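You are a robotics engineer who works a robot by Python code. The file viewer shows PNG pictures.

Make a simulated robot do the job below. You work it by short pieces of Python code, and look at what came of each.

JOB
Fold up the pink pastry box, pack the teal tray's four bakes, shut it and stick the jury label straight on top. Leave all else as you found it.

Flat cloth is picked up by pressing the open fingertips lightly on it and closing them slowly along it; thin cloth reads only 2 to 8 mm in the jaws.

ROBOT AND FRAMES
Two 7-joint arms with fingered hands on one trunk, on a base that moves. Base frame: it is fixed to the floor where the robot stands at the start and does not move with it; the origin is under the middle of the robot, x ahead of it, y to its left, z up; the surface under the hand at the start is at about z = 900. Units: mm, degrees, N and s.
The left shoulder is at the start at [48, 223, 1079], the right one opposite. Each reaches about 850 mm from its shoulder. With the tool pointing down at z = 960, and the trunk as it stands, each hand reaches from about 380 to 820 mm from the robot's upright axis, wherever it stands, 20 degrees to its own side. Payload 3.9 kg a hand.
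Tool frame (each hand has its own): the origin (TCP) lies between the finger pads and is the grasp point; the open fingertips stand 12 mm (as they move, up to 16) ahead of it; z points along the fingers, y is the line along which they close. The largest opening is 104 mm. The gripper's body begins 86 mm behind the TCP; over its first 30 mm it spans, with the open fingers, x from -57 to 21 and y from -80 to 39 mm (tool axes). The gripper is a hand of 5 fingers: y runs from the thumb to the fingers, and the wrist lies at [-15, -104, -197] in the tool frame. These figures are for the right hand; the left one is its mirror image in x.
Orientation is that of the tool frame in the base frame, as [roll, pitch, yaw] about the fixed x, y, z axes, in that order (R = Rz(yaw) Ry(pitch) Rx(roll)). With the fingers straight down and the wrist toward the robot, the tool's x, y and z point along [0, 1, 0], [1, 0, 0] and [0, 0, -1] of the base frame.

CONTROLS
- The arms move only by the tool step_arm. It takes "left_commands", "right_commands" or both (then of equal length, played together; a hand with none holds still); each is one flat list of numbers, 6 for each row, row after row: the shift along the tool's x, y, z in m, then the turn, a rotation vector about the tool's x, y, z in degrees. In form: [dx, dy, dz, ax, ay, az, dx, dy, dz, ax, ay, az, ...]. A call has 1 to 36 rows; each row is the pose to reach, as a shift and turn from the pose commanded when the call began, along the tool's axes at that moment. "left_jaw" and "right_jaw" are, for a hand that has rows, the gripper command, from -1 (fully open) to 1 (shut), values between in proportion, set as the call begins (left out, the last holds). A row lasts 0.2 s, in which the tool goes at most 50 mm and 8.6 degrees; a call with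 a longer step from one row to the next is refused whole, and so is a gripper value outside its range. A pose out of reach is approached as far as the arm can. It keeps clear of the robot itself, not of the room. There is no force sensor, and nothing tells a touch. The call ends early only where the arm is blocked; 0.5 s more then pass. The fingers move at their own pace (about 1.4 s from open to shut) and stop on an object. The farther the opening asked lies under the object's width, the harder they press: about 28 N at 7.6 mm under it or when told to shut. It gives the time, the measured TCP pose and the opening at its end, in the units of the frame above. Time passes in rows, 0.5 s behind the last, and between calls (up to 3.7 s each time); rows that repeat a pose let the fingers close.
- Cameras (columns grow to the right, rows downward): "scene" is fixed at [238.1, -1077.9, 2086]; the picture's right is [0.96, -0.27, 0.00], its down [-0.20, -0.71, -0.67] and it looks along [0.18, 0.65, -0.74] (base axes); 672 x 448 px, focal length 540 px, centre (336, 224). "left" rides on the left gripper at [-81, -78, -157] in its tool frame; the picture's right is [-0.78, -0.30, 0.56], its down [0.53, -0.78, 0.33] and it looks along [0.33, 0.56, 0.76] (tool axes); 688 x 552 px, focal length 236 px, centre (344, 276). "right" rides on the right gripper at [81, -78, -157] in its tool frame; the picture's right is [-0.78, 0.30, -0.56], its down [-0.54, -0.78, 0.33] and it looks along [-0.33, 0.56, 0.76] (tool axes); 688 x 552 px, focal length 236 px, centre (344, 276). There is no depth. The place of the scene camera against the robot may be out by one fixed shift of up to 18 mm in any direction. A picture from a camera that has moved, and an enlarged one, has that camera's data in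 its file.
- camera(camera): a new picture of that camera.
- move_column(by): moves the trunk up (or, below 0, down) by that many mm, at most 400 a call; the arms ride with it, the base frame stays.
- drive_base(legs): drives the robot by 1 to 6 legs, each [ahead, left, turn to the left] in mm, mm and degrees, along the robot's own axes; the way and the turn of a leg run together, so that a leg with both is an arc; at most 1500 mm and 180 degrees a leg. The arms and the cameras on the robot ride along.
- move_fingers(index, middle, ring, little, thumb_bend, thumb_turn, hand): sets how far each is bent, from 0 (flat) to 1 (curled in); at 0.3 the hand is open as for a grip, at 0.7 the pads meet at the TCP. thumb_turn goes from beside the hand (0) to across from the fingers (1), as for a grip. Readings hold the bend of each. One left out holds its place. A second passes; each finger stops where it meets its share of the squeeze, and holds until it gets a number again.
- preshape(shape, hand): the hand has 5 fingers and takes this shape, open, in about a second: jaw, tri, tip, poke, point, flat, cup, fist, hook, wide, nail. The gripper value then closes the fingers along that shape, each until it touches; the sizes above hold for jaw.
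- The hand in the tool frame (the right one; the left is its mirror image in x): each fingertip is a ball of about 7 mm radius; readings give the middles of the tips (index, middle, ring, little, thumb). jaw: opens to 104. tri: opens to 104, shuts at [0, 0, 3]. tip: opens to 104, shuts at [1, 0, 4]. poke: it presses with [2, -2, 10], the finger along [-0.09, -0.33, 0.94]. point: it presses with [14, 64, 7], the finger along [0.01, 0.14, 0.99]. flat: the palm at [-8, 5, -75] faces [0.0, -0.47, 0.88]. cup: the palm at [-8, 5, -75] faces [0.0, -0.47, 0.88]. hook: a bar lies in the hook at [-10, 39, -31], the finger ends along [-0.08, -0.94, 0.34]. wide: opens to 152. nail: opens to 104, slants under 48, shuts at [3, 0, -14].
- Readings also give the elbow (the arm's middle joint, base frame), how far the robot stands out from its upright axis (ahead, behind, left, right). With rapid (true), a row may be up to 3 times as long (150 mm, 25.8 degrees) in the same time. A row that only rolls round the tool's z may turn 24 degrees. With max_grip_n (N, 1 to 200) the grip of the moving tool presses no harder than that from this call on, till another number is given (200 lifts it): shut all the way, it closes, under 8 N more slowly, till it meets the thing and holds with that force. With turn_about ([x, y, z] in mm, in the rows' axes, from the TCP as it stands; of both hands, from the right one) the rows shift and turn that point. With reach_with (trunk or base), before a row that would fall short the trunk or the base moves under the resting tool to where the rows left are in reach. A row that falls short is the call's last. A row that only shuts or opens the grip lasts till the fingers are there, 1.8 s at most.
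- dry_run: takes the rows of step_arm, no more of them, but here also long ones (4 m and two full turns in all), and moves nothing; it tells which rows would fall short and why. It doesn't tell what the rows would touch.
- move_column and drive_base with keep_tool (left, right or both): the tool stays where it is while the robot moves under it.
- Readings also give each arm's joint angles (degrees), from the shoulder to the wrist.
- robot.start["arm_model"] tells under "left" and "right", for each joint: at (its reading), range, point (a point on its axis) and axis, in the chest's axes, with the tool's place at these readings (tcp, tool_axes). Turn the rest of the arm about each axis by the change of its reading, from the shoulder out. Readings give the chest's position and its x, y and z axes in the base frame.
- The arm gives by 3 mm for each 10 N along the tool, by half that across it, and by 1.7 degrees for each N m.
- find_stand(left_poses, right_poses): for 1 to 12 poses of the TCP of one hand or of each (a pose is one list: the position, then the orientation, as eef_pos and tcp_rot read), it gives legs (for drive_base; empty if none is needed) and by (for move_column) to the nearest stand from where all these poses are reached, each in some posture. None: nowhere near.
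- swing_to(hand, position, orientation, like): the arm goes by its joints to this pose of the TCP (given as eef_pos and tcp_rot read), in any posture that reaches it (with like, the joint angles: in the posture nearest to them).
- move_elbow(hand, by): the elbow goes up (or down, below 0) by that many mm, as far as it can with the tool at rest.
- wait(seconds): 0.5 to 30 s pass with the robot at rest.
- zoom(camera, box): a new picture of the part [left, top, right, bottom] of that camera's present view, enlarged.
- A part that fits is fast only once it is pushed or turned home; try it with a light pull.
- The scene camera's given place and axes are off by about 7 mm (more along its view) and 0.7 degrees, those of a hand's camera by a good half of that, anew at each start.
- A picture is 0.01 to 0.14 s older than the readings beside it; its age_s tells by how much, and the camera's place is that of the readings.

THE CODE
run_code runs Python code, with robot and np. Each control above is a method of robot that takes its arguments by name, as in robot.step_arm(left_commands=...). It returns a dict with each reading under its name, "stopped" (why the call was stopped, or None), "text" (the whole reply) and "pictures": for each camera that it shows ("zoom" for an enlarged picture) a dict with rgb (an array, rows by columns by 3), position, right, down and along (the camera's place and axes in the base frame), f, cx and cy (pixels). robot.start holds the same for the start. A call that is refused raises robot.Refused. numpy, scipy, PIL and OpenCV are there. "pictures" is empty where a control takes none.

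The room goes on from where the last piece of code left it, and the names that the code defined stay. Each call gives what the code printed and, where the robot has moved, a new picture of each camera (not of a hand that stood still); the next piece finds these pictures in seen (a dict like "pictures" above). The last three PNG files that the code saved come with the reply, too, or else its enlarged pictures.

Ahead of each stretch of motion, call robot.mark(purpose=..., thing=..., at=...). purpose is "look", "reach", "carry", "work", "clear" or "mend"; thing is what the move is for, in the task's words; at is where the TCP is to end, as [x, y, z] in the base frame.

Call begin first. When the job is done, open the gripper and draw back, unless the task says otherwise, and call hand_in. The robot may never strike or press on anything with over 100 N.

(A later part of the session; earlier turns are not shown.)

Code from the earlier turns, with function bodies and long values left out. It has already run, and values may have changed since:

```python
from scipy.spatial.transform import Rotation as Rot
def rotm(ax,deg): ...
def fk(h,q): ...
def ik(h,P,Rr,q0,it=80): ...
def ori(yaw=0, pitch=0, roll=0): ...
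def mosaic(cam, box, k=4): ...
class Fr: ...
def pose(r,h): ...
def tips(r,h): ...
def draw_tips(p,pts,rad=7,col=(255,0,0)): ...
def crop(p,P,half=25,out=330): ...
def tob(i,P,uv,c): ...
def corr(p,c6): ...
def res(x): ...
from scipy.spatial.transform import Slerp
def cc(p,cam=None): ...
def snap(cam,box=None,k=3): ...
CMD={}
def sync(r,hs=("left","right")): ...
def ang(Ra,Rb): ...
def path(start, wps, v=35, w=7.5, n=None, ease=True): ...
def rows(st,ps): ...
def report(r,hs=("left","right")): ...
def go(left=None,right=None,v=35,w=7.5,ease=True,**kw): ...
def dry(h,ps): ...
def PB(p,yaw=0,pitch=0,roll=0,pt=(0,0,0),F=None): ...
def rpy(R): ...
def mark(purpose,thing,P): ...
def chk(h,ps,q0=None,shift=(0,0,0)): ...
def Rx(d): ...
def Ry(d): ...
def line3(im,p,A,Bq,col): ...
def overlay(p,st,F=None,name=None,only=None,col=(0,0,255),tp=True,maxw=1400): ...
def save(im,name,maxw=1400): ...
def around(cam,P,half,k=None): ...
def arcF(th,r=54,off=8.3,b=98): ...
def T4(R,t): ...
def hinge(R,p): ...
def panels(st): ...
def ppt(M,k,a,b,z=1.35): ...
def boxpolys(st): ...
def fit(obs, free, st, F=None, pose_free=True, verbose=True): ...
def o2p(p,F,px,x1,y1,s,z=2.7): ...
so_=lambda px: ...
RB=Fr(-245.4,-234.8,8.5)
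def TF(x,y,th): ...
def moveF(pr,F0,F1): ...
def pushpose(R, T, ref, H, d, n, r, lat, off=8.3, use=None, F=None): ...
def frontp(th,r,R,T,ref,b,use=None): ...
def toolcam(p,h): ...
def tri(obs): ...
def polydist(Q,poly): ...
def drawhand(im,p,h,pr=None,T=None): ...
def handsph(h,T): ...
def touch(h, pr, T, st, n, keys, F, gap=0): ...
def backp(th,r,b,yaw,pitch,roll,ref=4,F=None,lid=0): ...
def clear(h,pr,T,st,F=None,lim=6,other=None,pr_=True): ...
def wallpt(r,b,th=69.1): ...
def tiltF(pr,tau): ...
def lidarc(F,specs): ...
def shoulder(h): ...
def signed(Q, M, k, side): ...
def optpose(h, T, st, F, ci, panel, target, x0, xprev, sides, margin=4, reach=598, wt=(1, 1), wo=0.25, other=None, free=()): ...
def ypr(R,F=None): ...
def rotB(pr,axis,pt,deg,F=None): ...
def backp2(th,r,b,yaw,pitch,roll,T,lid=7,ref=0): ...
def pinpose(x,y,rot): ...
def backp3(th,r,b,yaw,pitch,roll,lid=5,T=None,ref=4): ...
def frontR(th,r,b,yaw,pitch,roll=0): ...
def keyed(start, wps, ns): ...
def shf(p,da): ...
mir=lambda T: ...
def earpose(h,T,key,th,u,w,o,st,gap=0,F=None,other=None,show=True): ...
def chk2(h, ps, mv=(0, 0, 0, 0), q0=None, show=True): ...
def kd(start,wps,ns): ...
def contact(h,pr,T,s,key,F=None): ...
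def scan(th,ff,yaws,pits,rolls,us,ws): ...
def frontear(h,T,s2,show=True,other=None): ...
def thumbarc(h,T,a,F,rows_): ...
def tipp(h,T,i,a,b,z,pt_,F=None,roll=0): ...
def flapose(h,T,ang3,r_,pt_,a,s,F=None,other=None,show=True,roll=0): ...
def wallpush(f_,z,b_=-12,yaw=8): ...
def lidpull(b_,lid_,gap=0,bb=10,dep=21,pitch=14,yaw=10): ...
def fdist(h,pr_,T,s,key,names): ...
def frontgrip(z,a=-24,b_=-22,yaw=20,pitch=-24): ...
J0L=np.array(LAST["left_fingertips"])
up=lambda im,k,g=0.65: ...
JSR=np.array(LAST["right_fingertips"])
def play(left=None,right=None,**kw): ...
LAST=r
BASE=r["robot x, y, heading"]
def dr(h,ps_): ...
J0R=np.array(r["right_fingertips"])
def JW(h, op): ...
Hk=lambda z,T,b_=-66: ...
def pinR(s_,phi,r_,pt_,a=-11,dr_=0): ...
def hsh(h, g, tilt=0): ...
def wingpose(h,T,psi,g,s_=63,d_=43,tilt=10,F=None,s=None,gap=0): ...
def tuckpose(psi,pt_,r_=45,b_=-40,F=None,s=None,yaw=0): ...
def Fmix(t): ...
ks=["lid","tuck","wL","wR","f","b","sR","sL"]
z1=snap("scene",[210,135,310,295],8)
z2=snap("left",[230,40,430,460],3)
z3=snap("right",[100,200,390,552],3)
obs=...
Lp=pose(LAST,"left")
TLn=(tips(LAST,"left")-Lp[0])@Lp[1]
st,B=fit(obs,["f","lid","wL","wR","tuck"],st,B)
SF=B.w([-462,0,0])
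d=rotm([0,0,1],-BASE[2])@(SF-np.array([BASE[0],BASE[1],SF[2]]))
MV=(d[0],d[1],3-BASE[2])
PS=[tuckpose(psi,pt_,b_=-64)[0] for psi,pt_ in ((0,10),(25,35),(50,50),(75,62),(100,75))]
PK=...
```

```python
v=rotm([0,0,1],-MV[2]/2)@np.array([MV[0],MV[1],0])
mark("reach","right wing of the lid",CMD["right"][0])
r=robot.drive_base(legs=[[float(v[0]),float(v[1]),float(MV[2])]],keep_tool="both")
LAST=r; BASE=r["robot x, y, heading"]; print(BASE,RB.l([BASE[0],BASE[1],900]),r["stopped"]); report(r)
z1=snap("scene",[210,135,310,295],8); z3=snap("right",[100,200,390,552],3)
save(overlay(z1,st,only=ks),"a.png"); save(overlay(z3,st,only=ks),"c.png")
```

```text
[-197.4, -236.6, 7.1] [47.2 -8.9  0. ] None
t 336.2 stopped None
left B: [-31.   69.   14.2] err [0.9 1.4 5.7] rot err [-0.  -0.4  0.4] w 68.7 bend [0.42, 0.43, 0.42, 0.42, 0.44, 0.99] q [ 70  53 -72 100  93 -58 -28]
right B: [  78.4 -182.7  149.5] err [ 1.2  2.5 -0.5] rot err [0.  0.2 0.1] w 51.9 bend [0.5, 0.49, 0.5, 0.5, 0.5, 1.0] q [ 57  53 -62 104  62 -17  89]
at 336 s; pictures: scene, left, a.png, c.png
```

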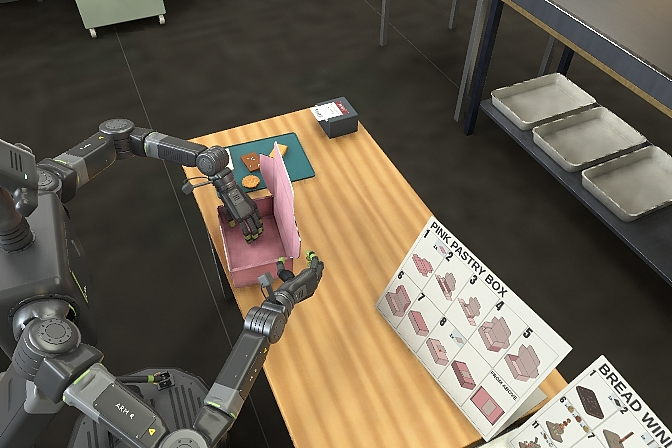

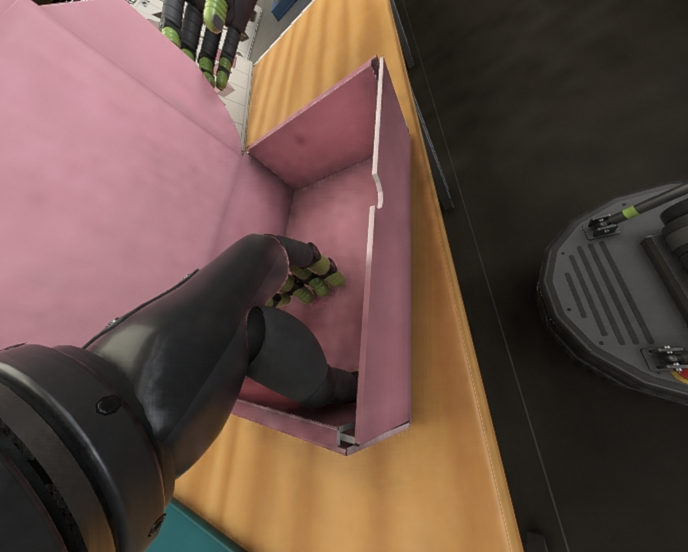

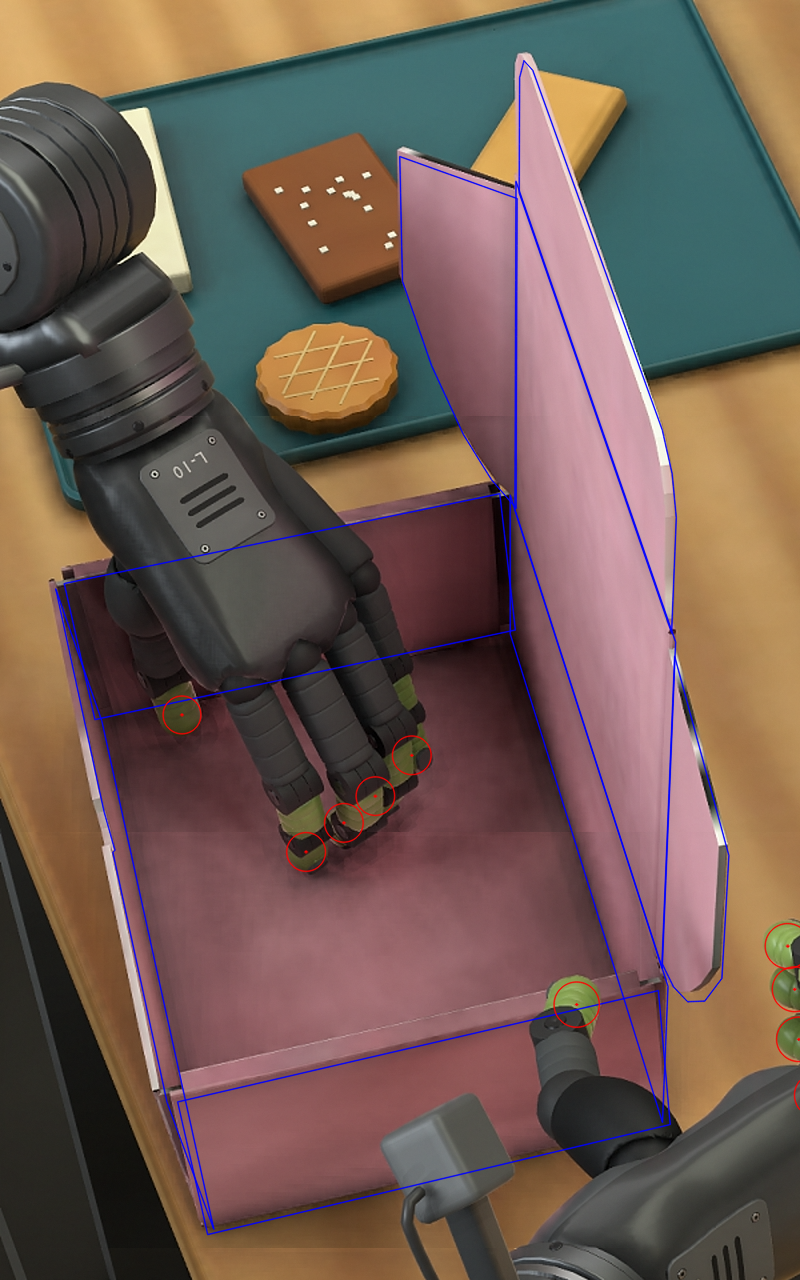

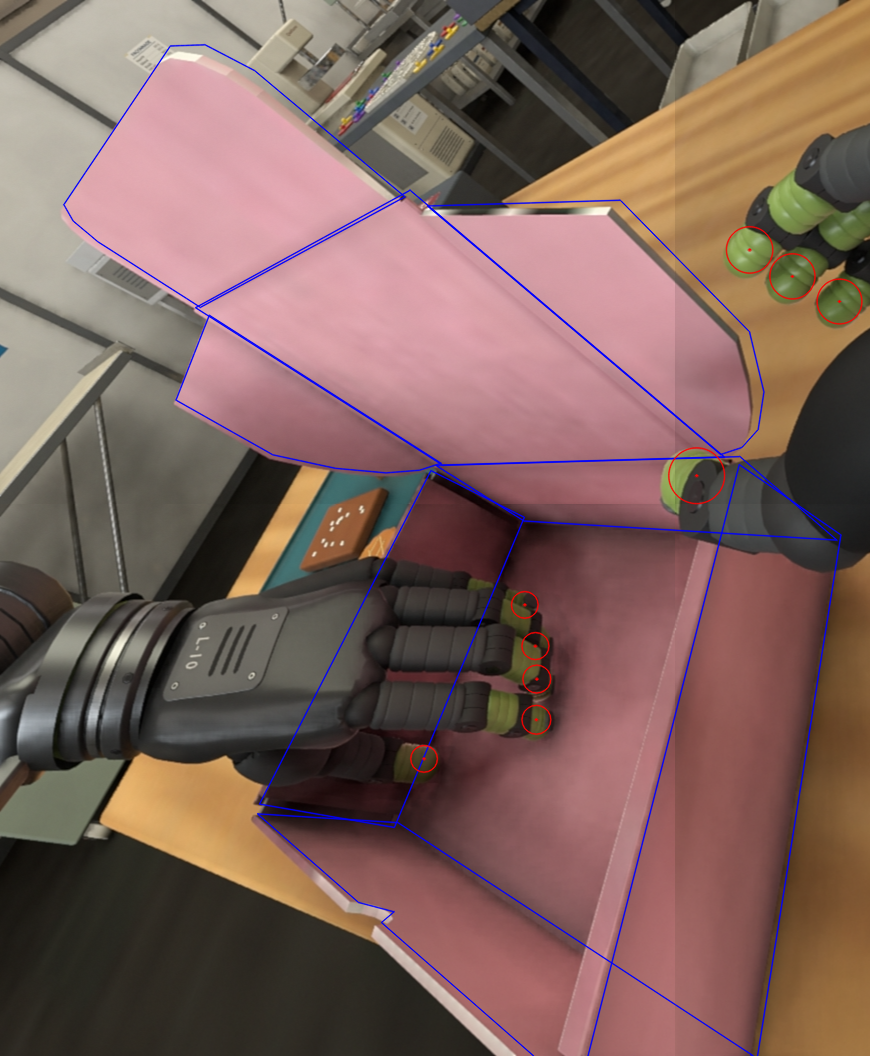

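```python
print("\n".join(l for l in r["text"].split("\n") if not l.startswith(("left_","right_"))))
B=Fr(281.8,-76.5,1.3)
for h,T in (("right",J0R),("left",J0L)):
    PS=[wingpose(h,T,psi,g)[0] for psi,g in zip((0,30,60,85,102),(10,8,5,5,5))]
    print(h,chk2(h,PS,show=True))
PS=[tuckpose(psi,pt_,b_=-64)[0] for psi,pt_ in ((0,10),(25,35),(50,50),(75,62),(100,75))]
print("tuck",chk2("right",PS,q0=[60,30,-40,90,60,-40,-30],show=True))
print("pack",chk2("left",PK,show=False))
print(robot.start["arm_model"]["right"]["range"])
```

```text
t: 336.2
trunk travel left (down, up): [-299.0, 93.0]
robot x, y, heading: [-197.4, -236.6, 7.1]
stands out: [617.0, 368.0, 546.0, 550.0]
chest position: [-215.3, -240.0, 1184.4]
chest axes: [[0.9917, 0.1244, -0.0331], [-0.1245, 0.9922, 0.0001], [0.0328, 0.004, 0.9995]]
cut short: leg 1
 ok 33 [ 30  30 -28 111  39 -36  88] elbow [-274. -510.   37.] wrist [ -71. -326.  167.]
 ok 29 [ 25  27 -23 115  43 -40  81] elbow [-291. -499.   20.] wrist [ -88. -330.  169.]
 ok 27 [ 24  26 -22 117  46 -42  78] elbow [-296. -495.   16.] wrist [ -97. -326.  170.]
 ok 26 [ 24  23 -23 118  41 -44  80] elbow [-298. -478.    8.] wrist [-106. -309.  171.]
 ok 26 [ 24  21 -24 118  39 -44  81] elbow [-295. -468.    6.] wrist [-108. -297.  171.]
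right [33, 29, 27, 26, 26]
 ok 56 [ 32  35  -3  83  98 -59  27] elbow [-351.  275.   63.] wrist [-71. 327. 167.]
 ok 50 [ 30  32   4  86  95 -65  28] elbow [-357.  262.   49.] wrist [-88. 331. 169.]
 ok 48 [ 28  32   5  89  97 -67  29] elbow [-366.  263.   45.] wrist [-97. 327. 170.]
 ok 50 [ 26  32   5  93  96 -65  31] elbow [-375.  261.   39.] wrist [-106.  310.  171.]
 ok 49 [ 25  32   3  95  95 -64  33] elbow [-377.  259.   37.] wrist [-108.  297.  171.]
left [56, 50, 48, 50, 49]
 ok 30 [112   7 -88  74  63 -85  73] elbow [-132. -361.  397.] wrist [-36. -79. 452.]
 ok 24 [110  11 -94  98  36 -91  93] elbow [-127. -382.  383.] wrist [-119.  -79.  374.]
 ok 13 [  92   11  -85  107    3 -102   86] elbow [-112. -378.  285.] wrist [-155.  -79.  308.]
 ok 22 [ 48  -1 -56 109 -46 -82  52] elbow [-198. -323.   67.] wrist [-171.  -79.  245.]
 ok 25 [ 41   2 -59 106 -65 -71  64] elbow [-227. -342.   35.] wrist [-168.  -79.  174.]
tuck [30, 24, 13, 22, 25]
pack [52, 60, -99, -99, -99, -99]
[[-66.0, 170.0], [-23.0, 147.0], [-147.0, 147.0], [2.0, 144.0], [-164.0, 164.0], [-115.0, 115.0], [-172.0, 172.0]]
at 336 s; pictures: none, as the robot has not moved
```

```python
for h in CMD: CMD[h]=(CMD[h][0]+B.R@np.array([0,2.7,0]),CMD[h][1])
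Lh=(np.r_[CMD["left"][0][:2],904.5],CMD["left"][1])
W=[wingpose("right",J0R,0,10,tilt=7,gap=7)[0]]+[wingpose("right",J0R,psi,g,tilt=6)[0] for psi,g in ((12,10),(32,8),(55,6))]
W2=[wingpose("right",J0R,psi,g,tilt=6)[0] for psi,g in ((78,5),(99,5))]
ps_=kd(CMD["right"],W,[2,2,2,2]); print(dr("right",ps_+W2))
mark("work","right wing of the lid",W2[-1][0])
r=play(right=ps_,left=[Lh]*len(ps_))
s=dict(st,wR=58)
z1=snap("scene",[210,135,310,295],8); z3=snap("right",[200,150,450,430],3)
save(overlay(z1,s,only=ks),"a.png"); save(overlay(z3,s,only=ks),"c.png")
```

```text
every row is in reach
t 338.3 stopped None
left B: [-29.4  64.4  15. ] err [ 1.1 -2.5 10.5] rot err [-0.1 -0.5  0.2] w 70.3 bend [0.43, 0.43, 0.42, 0.42, 0.43, 0.99] q [ 69  52 -72 100  93 -58 -29]
right B: [  26.8 -142.7  150.3] err [ 0.1 -0.7 -0.2] rot err [-0.1  0.2  0.2] w 52.3 bend [0.5, 0.5, 0.49, 0.5, 0.5, 1.0] q [ 34  42 -41 116  32 -25 108]
at 338 s; pictures: scene, right, a.png, c.png
```

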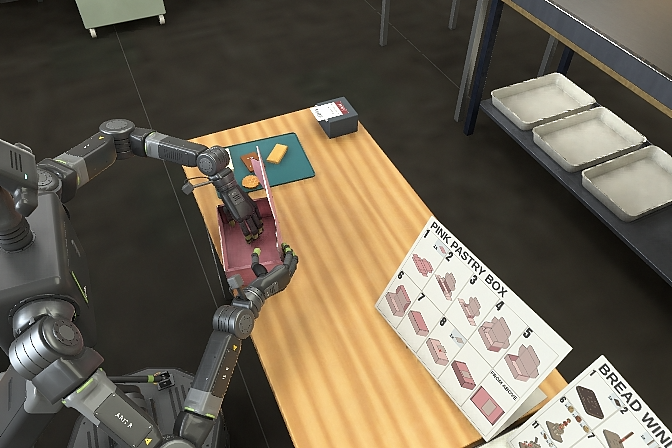

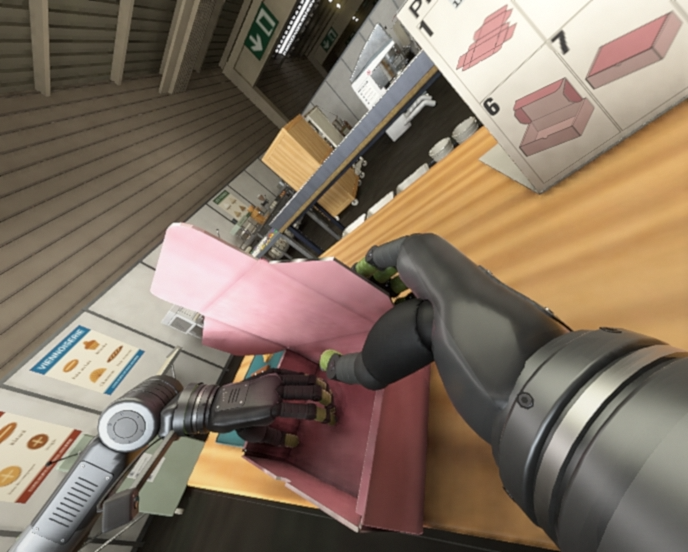

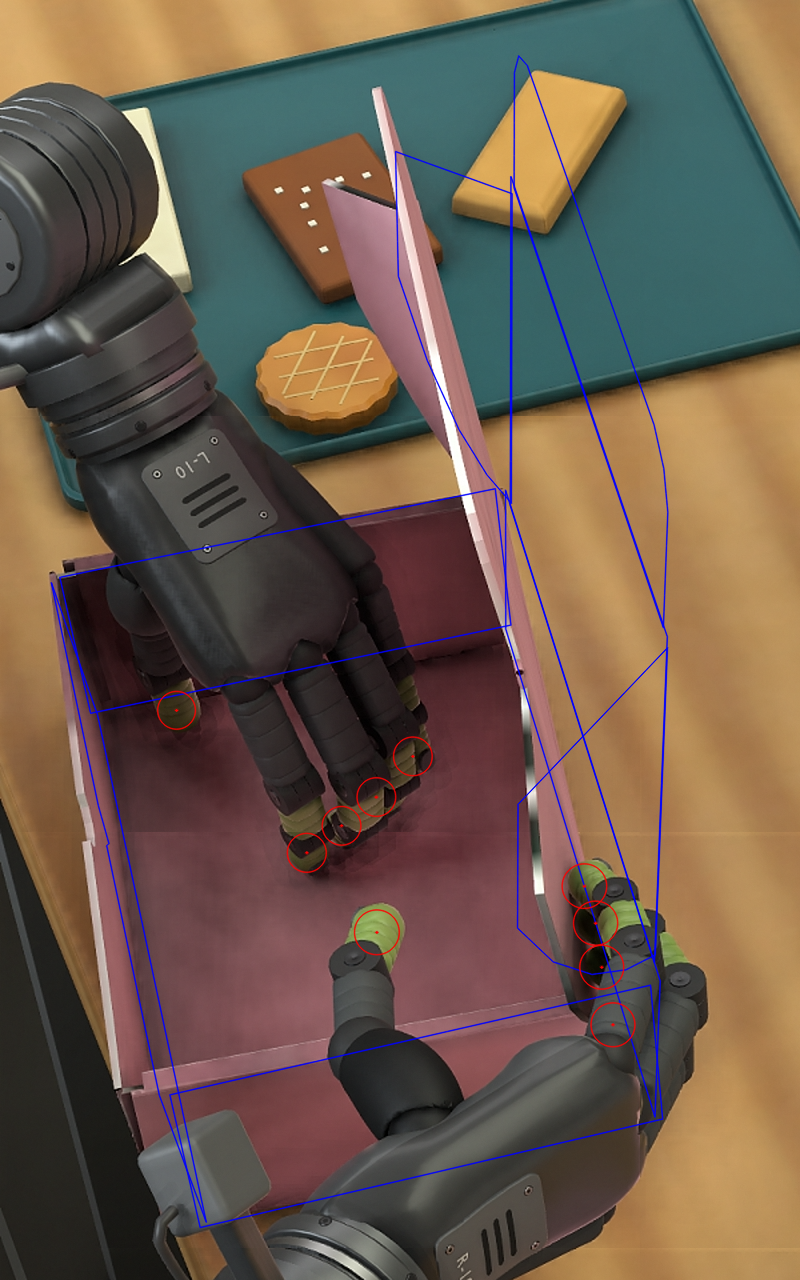

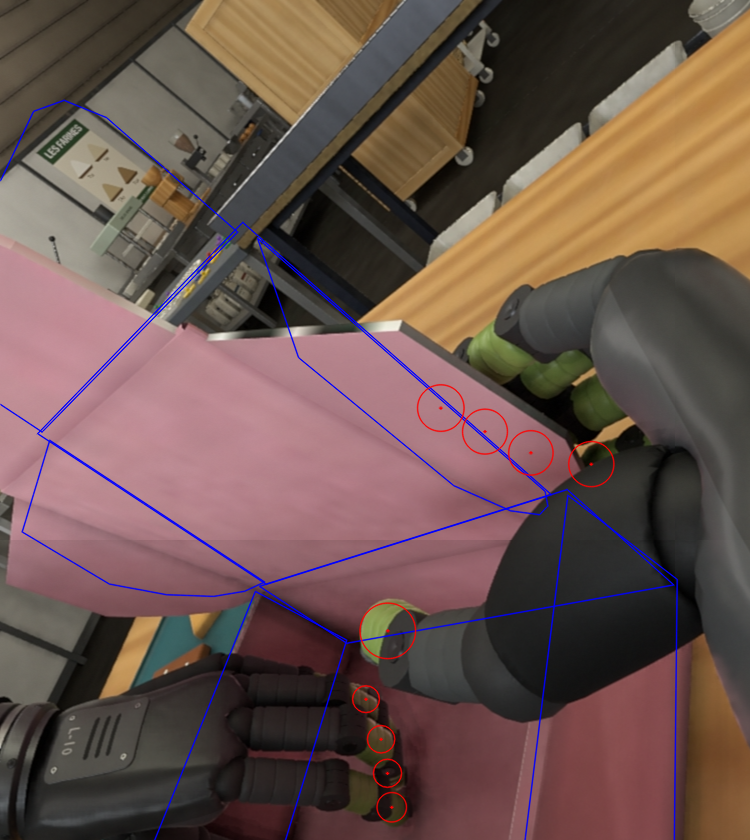

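```python
obs=[(z1,(118,1087),"f",-151.7,-120.6,0),(z1,(54,572),"f",-151.7,120.6,0),(z1,(88,843),"f",-151.7,-9.5,0),(z1,(133,1093),"sR",-80,-197,-1.35),(z1,(63,559),"sL",-80,197,-1.35),
(z1,(328,182),"wL",277.4,176,0),(z1,(539,893),"wR",277.4,-176,0),(z1,(525,697),"wR",300,-112,0),(z1,(378,88),"tuck",367,101,0),(z1,(502,647),"base",77.6,115.3,1.35),
(z3,(401,324),"wR",277.4,-176,0),(z3,(208,336),"wR",300,-112,0),(z3,(8,580),"wL",277.4,176,0),(z3,(104,615),"wL",219.7,176,0),(z3,(347,640),"base",77.6,115.3,1.35)]
s,G=fit(obs,["f","b","lid","wL","wR"],dict(st,lid=15,wR=10,b=88),B)
save(overlay(z1,s,G,only=ks),"a.png"); save(overlay(z3,s,G,only=ks),"c.png"); print(G.l(tips(LAST,"right")).round()); 
Rp=pose(LAST,"right"); TRn=(tips(LAST,"right")-Rp[0])@Rp[1]; clear("right",Rp,TRn,s,G,lim=10)
pl=snap("left"); save(up(overlay(pl,s,G,only=ks),2),"b.png")
```

```text
pose [275.5 -75.7] -1.74 {'f': 87.2, 'b': 88.5, 'lid': 8.3, 'wL': 28.4, 'wR': 9.4} res [ 0.8  1.1 -0.7  0.1 -0.3 -1.7 -1.2  1.5 -1.8  1.2 -1.7 -0.1  0.3  0.7  0.  -3.   0.1 -0.1  2.9 -1.6 -1.5 -0.2 -1.3 -0.2 -1.3  0.1  1.7 -1.7  3.9  1. ]
[[  72. -139.  156.]
 [  75. -141.  138.]
 [  75. -146.  123.]
 [  75. -159.  110.]
 [   7. -138.  150.]]
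   ring3/wR- -3
at 338 s; pictures: a.png, c.png, b.png
```

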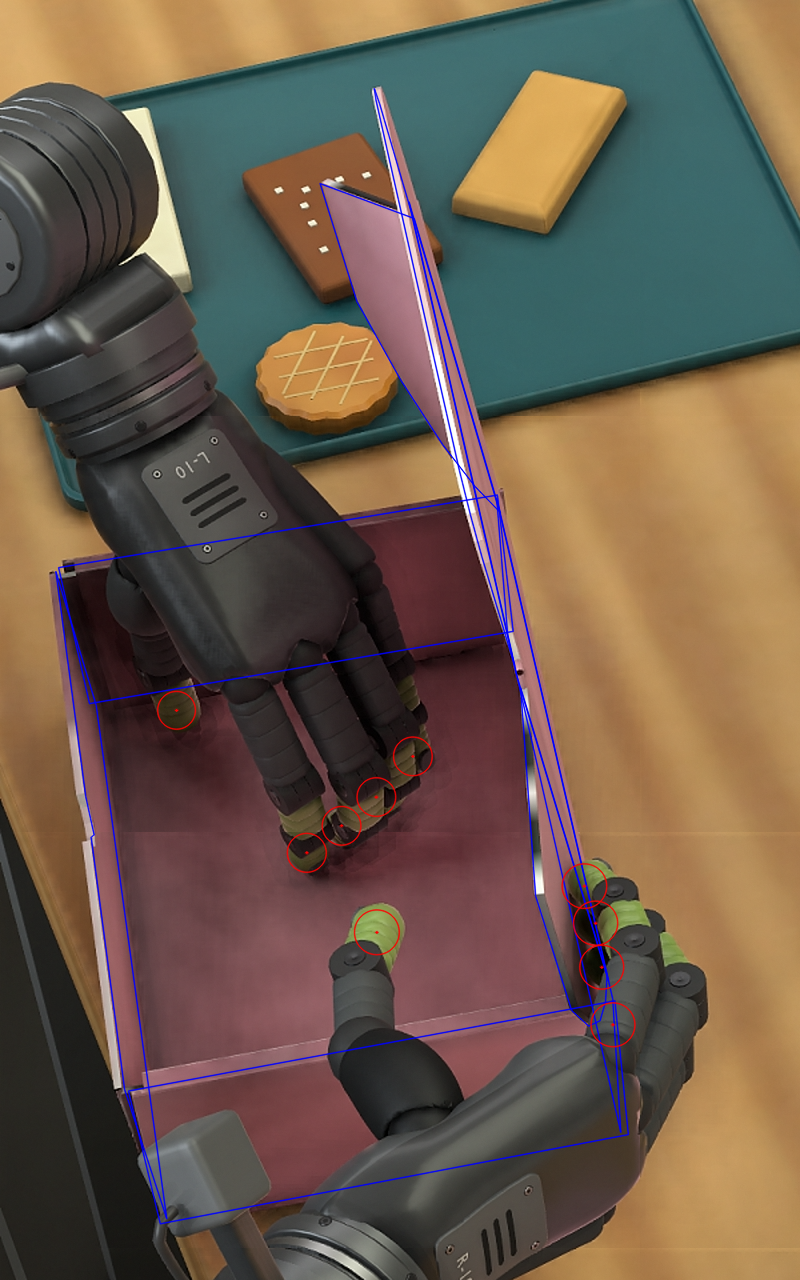

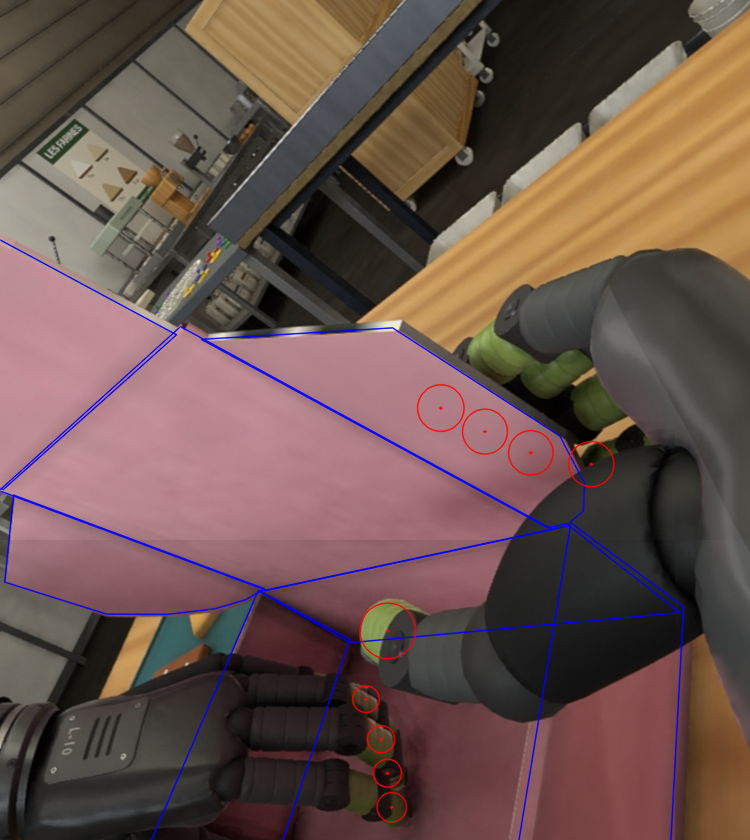

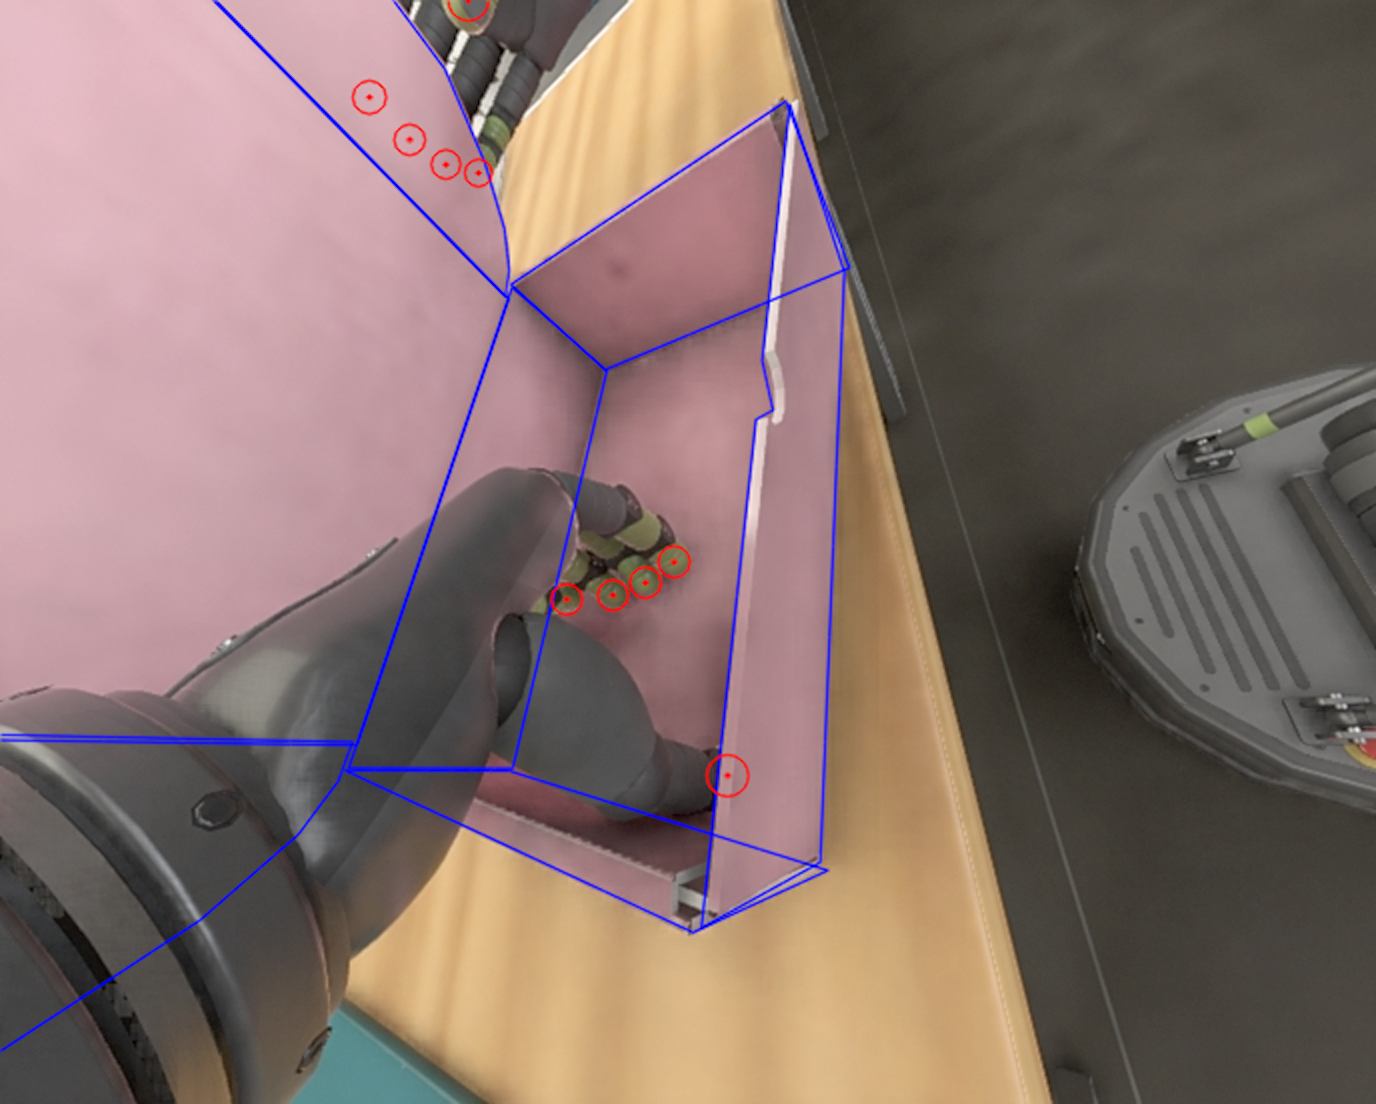

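```python
B=G; st=dict(s,f=86,b=87,lid=4)
Lp=pose(LAST,"left"); TLn=(tips(LAST,"left")-Lp[0])@Lp[1]; oth=(Lp,TLn)
def wingpin(h,psi,g,s_=85,d_=47,tilt=5,s=None):
    n_="L" if h=="left" else "R"; sg=1 if h=="left" else -1
    s=dict(s or st); s["w"+n_]=psi; p=ppt(panels(s),"w"+n_,151.7+s_,sg*(112+d_),0); R=B.R@hsh(h,g,tilt); return (B.w(p)-R@np.array([0,0,4.]),R),s
PS=[]
for psi,g in ((5,15),(12,40),(35,62),(62,78)):
    P,s_=wingpin("right",psi,g); PS.append(P); print(psi,g,B.l(P[0]).round(),end=""); clear("right",P,JSR,s_,lim=25,other=oth)
for psi,g in ((62,70),(80,62),(100,55)):
    P,s_=wingpose("right",JW("right",36),psi,g,s_=74,d_=47,tilt=5); PS.append(P); print(psi,g,B.l(P[0]).round(),end=""); clear("right",P,JW("right",36),s_,lim=25,other=oth)
chk2("right",PS); print(dr("right",PS))
```

```text
5 15 [  76. -163.  159.]   ring3/wR- 1
12 40 [  69. -161.  159.]   ring3/wR- -2
35 62 [  51. -152.  159.]   ring3/wR- -2
62 78 [  36. -135.  159.]   ring3/wR- 0
62 70 [  33. -119.  158.]   ring3/wR- -0
80 62 [  22. -108.  158.]   index3/wR- -1
100 55 [ 17. -93. 158.]   index3/wR- -2
 ok 27 [ 21  20 -18 117  28 -40  89] elbow [-278. -481.   -3.] wrist [ -76. -327.  161.]
 ok 21 [ 15   3 -24 123 -23 -53 111] elbow [-322. -390.  -32.] wrist [-138. -245.  161.]
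 ok 18 [ 17  -5 -39 117 -59 -72 130] elbow [-320. -341.  -26.] wrist [-173. -153.  161.]
 ok 10 [ 22 -13 -46 105 -76 -89 139] elbow [-305. -291.   -9.] wrist [-179.  -74.  161.]
 ok 13 [ 21 -10 -46 109 -71 -84 137] elbow [-310. -304.  -14.] wrist [-189.  -88.  161.]
 ok 15 [ 18  -8 -47 114 -65 -78 134] elbow [-321. -318.  -22.] wrist [-201. -108.  161.]
 ok 16 [ 17  -7 -46 117 -60 -73 131] elbow [-325. -328.  -25.] wrist [-205. -121.  160.]
every row is in reach
at 338 s; pictures: scene
```

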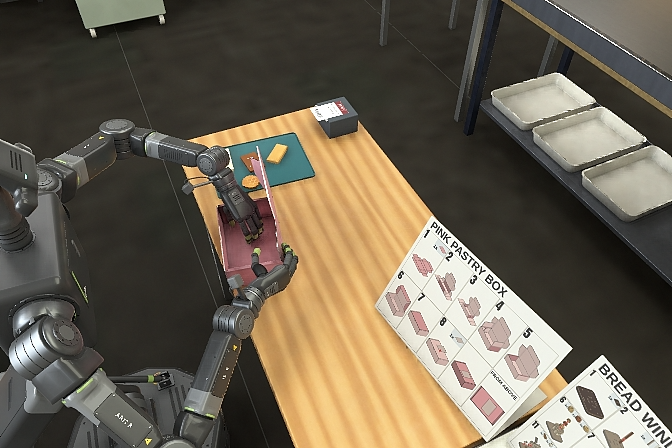

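```python
P0=wingpin("right",5,15)[0]
mark("mend","right wing of the lid",P0[0])
r=play(right=kd(CMD["right"],[P0],[3]),right_jaw=0.6)
r=play(right=[P0]*2,right_jaw=1)
W=[wingpin("right",*x)[0] for x in ((12,38),(36,62))]
mark("work","right wing of the lid",W[-1][0])
r=play(right=kd(CMD["right"],W,[3,4]))
s=dict(st,wR=38)
z1=snap("scene",[210,135,310,295],8); z3=snap("right",[200,150,450,430],3)
save(overlay(z1,s,only=ks),"a.png"); save(overlay(z3,s,only=ks),"c.png")
```

```text
t 339.5 stopped None
left B: [-26.7  62.3  15. ] err [ 1.1 -2.2 10.5] rot err [-0.1 -0.4  0.3] w 70.3 bend [0.42, 0.43, 0.42, 0.42, 0.43, 0.99] q [ 69  52 -72 100  93 -58 -29]
right B: [  76.  -163.8  157.2] err [-0.2 -1.1 -2. ] rot err [ 0.1  0.3 -0.2] w 29.7 bend [0.6, 0.55, 0.53, 0.59, 0.61, 1.0] q [ 28  34 -31 117  18 -34 113]
t 341.4 stopped None
left B: [-26.8  62.4  15. ] err [ 1.  -2.1 10.5] rot err [-0.  -0.6  0.2] w 70.3 bend [0.42, 0.43, 0.42, 0.42, 0.43, 0.99] q [ 69  52 -72 100  93 -58 -29]
right B: [  75.8 -161.9  159.3] err [-0.4  0.8  0.1] rot err [-0.1  0.2 -0.1] w 0.4 bend [0.71, 0.71, 0.7, 0.71, 0.68, 1.0] q [ 28  34 -31 117  17 -34 113]
t 343.3 stopped None
left B: [-28.1  63.8  14.5] err [-0.3 -0.7 10. ] rot err [ 0.1 -0.4  0.3] w 70.0 bend [0.42, 0.42, 0.42, 0.42, 0.43, 0.99] q [ 69  52 -72 100  93 -58 -29]
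right B: [  49.5 -150.9  158.9] err [-0.7  1.   0.1] rot err [-0.   0.1  0.3] w 0.3 bend [0.7, 0.7, 0.7, 0.72, 0.68, 1.0] q [ 23   2 -44 118 -55 -80 135]
at 343 s; pictures: scene, right, a.png, c.png
```

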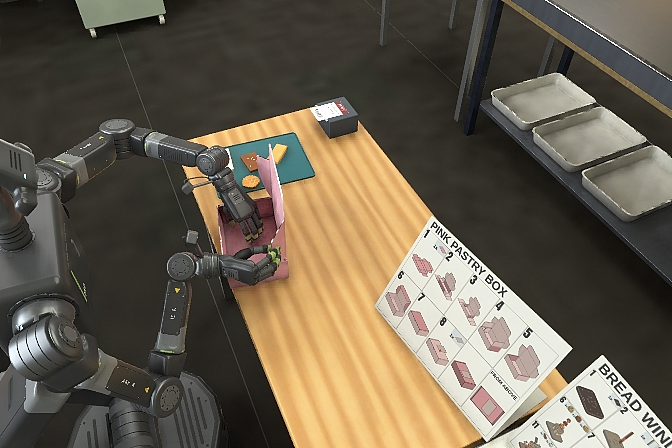

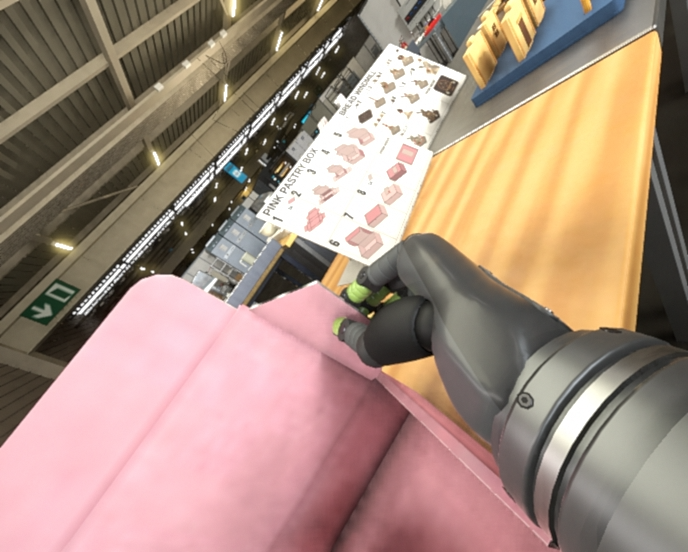

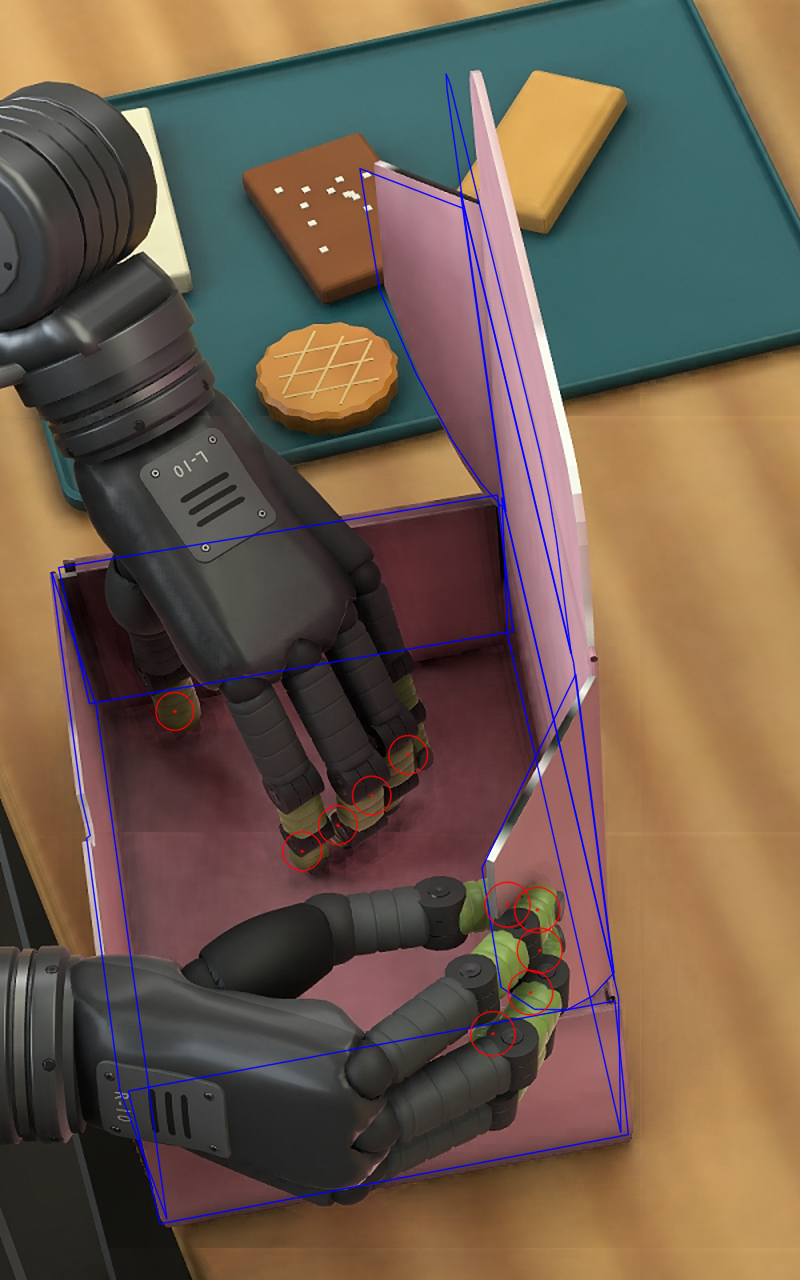

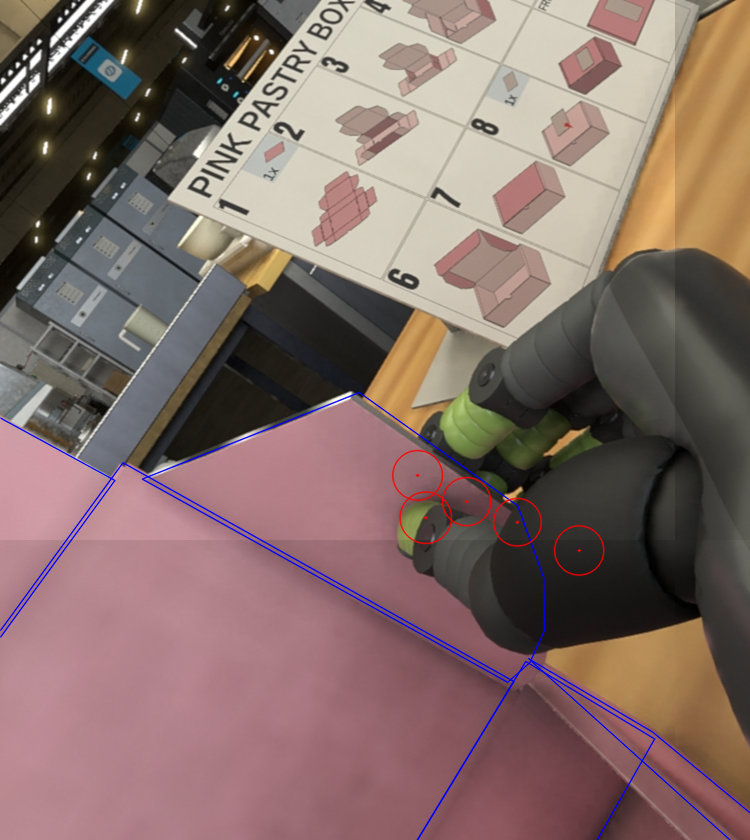

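```python
st.update(lid=2,b=86.5)
X=((60,71),(82,75),(103,77)); W=[wingpin("right",*x)[0] for x in X]
for x,P in zip(X,W): clear("right",P,JSR,dict(st,wR=x[0]),lim=25,other=oth)
ps_=kd(CMD["right"],W,[2,2,2]); t_=dr("right",ps_); print(t_,chk2("right",ps_,show=False))
if "every" in t_:
    mark("work","right wing of the lid",W[-1][0])
    r=play(right=ps_,max_grip_n=12)
s=dict(st,wR=103)
z1=snap("scene",[210,135,310,295],8); z3=snap("right",[200,150,450,430],3)
save(overlay(z1,s,only=ks),"a.png"); save(overlay(z3,s,only=ks),"c.png")
```

```text
thumb3/wR+ 2
   thumb3/wR+ 1
   thumb3/wR+ -0
every row is in reach [16, 14, 12, 10, 9, 8]
t 344.8 stopped None
left B: [-26.2  65.1  13.3] err [1.6 0.6 8.8] rot err [-0.2 -0.7  0.6] w 70.5 bend [0.43, 0.43, 0.42, 0.42, 0.43, 0.99] q [ 69  53 -72 100  93 -58 -29]
right B: [  37.  -102.2  159.9] err [ 1.   0.1 -0.5] rot err [-0.3  0.2 -0.4] w 0.1 bend [0.7, 0.71, 0.71, 0.72, 0.69, 1.0] q [  35   -8  -57  100  -66 -103  145]
at 345 s; pictures: scene, right, a.png, c.png
```

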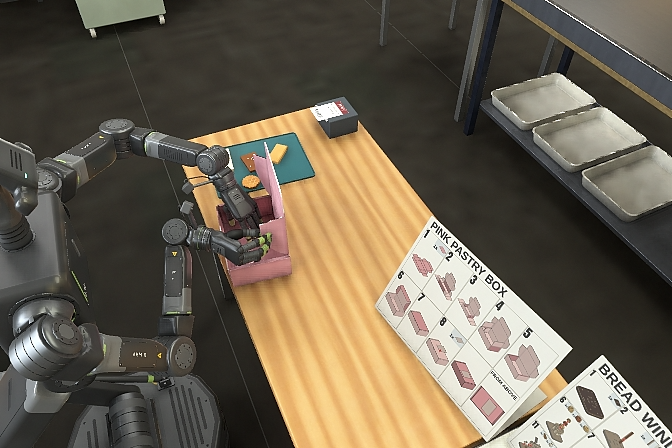

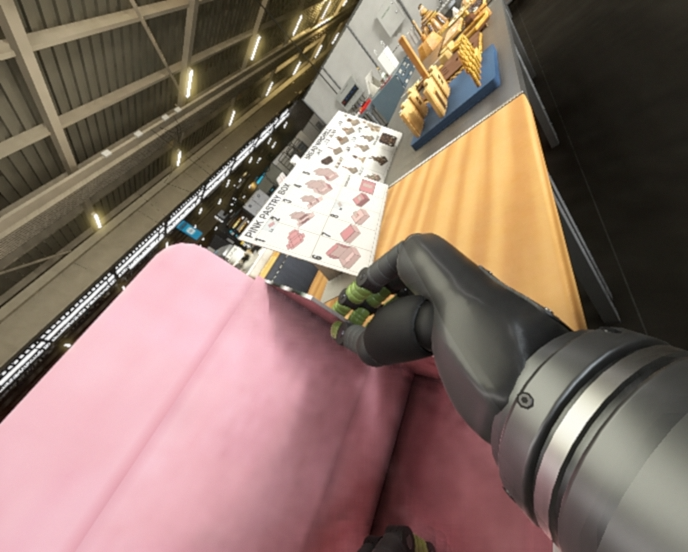

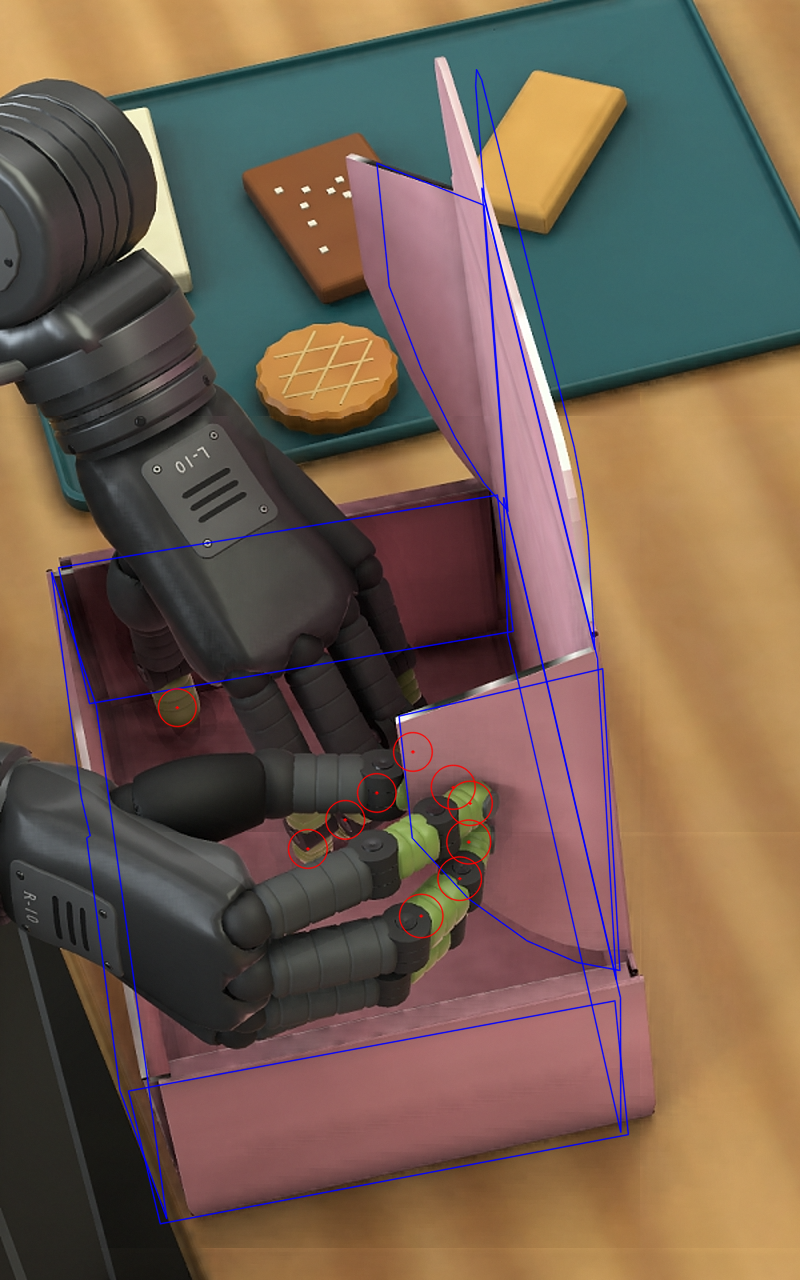

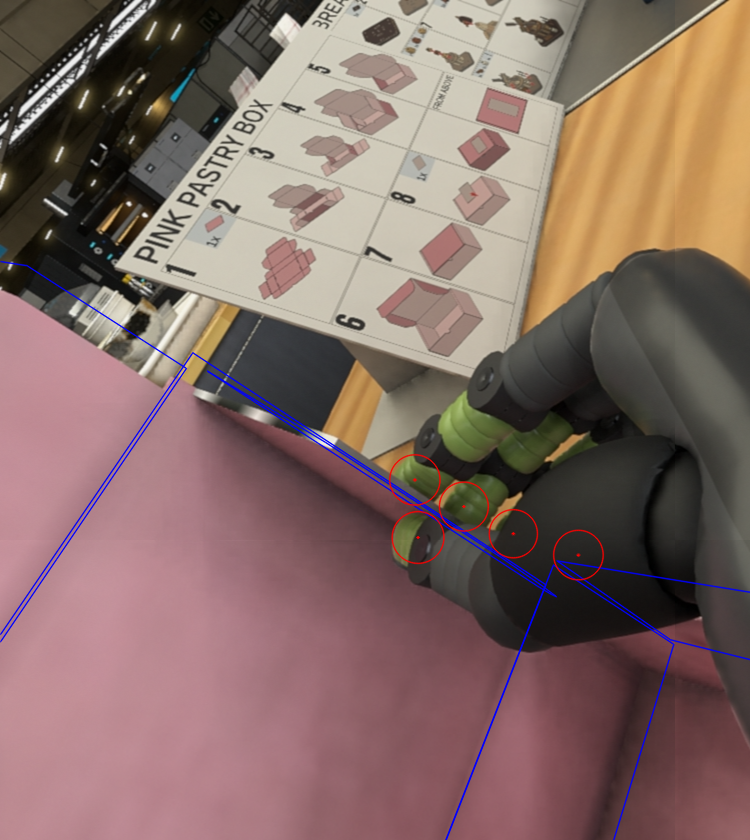

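```python
obs=[(z1,(143,1077),"f",-151.7,-120.6,0),(z1,(50,572),"f",-151.7,120.6,0),(z1,(158,1082),"sR",-80,-197,-1.35),(z1,(61,559),"sL",-80,197,-1.35),(z1,(193,1215),"sR",-80,-123.5,-1.35),(z1,(654,1113),"sR",80,-123.5,-1.35),(z1,(641,977),"sR",80,-197,-1.35),
(z1,(350,156),"wL",277.4,176,0),(z1,(398,719),"wR",277.4,-176,0),(z1,(592,651),"wR",300,-112,0),(z1,(440,58),"tuck",367,101,0),(z3,(333,442),"wR",277.4,-176,0),(z3,(196,395),"wR",300,-112,0)]
s,G=fit(obs,["f","lid","wL","wR","roll"],dict(st,wR=95,roll=0),B)
B=G; st=dict(s,wR=50,roll=0)
TO=JW("right",62)
Pq=tuckpose(0,20,b_=-62,r_=44,s=dict(st,lid=1))[0]
W=[(B.w([8,-128,163]),B.R@hsh("right",70,10)),(B.w([-12,-112,235]),None),PB([30,-70,300],0,32),PB([80,-62,303],0,24),Pq]
sl=Slerp([0,1],Rot.from_matrix(np.array([W[0][1],W[2][1]]))); W[1]=(W[1][0],sl(0.5).as_matrix())
ps_=kd(CMD["right"],W,[3,3,3,2,2]); print(len(ps_))
for i,P in enumerate(ps_): print(i,B.l(P[0]).round(),end=""); clear("right",P,TO,dict(st,wR=(85,65,50)[min(i,2)]),lim=15,other=oth)
print(chk2("right",ps_,show=False),dr("right",ps_))
```

```text
pose [281.2 -70.5] 0.34 {'f': 85.5, 'lid': 5.7, 'wL': 28.9, 'wR': 97.4, 'roll': -0.4} res [ 0.1  0.2 -0.3 -0.9  0.3  0.2 -0.2 -0.3 -1.   0.6 -0.1  0.6 -0.   0.8  0.5  0.7  0.3  1.4  1.2 -1.1 -0.4 -0.2  1.   1.9 -1.8 -0.5]
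19
0 [  20. -118.  161.]   
1 [  13. -125.  162.]   index3/wR- 14
2 [   8. -128.  163.]   index3/wR- 2
3 [   3. -127.  168.]   index3/wR- 1
4 [  -1. -126.  178.]   index3/wR+ 1
5 [  -5. -123.  192.]   index3/wR+ 6
6 [  -9. -120.  207.]   middle3/wR+ 13
7 [ -11. -116.  222.]   
8 [ -12. -112.  235.]   
9 [ -11. -107.  247.]   
10 [  -6. -100.  261.]   
11 [ -0. -92. 274.]   
12 [  8. -84. 286.]   
13 [ 19. -76. 295.]   
14 [ 30. -70. 300.]   
15 [ 56. -65. 302.]   
16 [ 80. -62. 303.]   
17 [ 88. -62. 295.]   thumb3/tuck+ 13
18 [ 91. -62. 275.]   thumb3/tuck+ 11
[10, 11, 12, 13, 13, 13, 12, 10, 9, 8, 7, 6, 4, 1, 2, 25, 28, 29, 30] every row is in reach
at 345 s; pictures: scene
```

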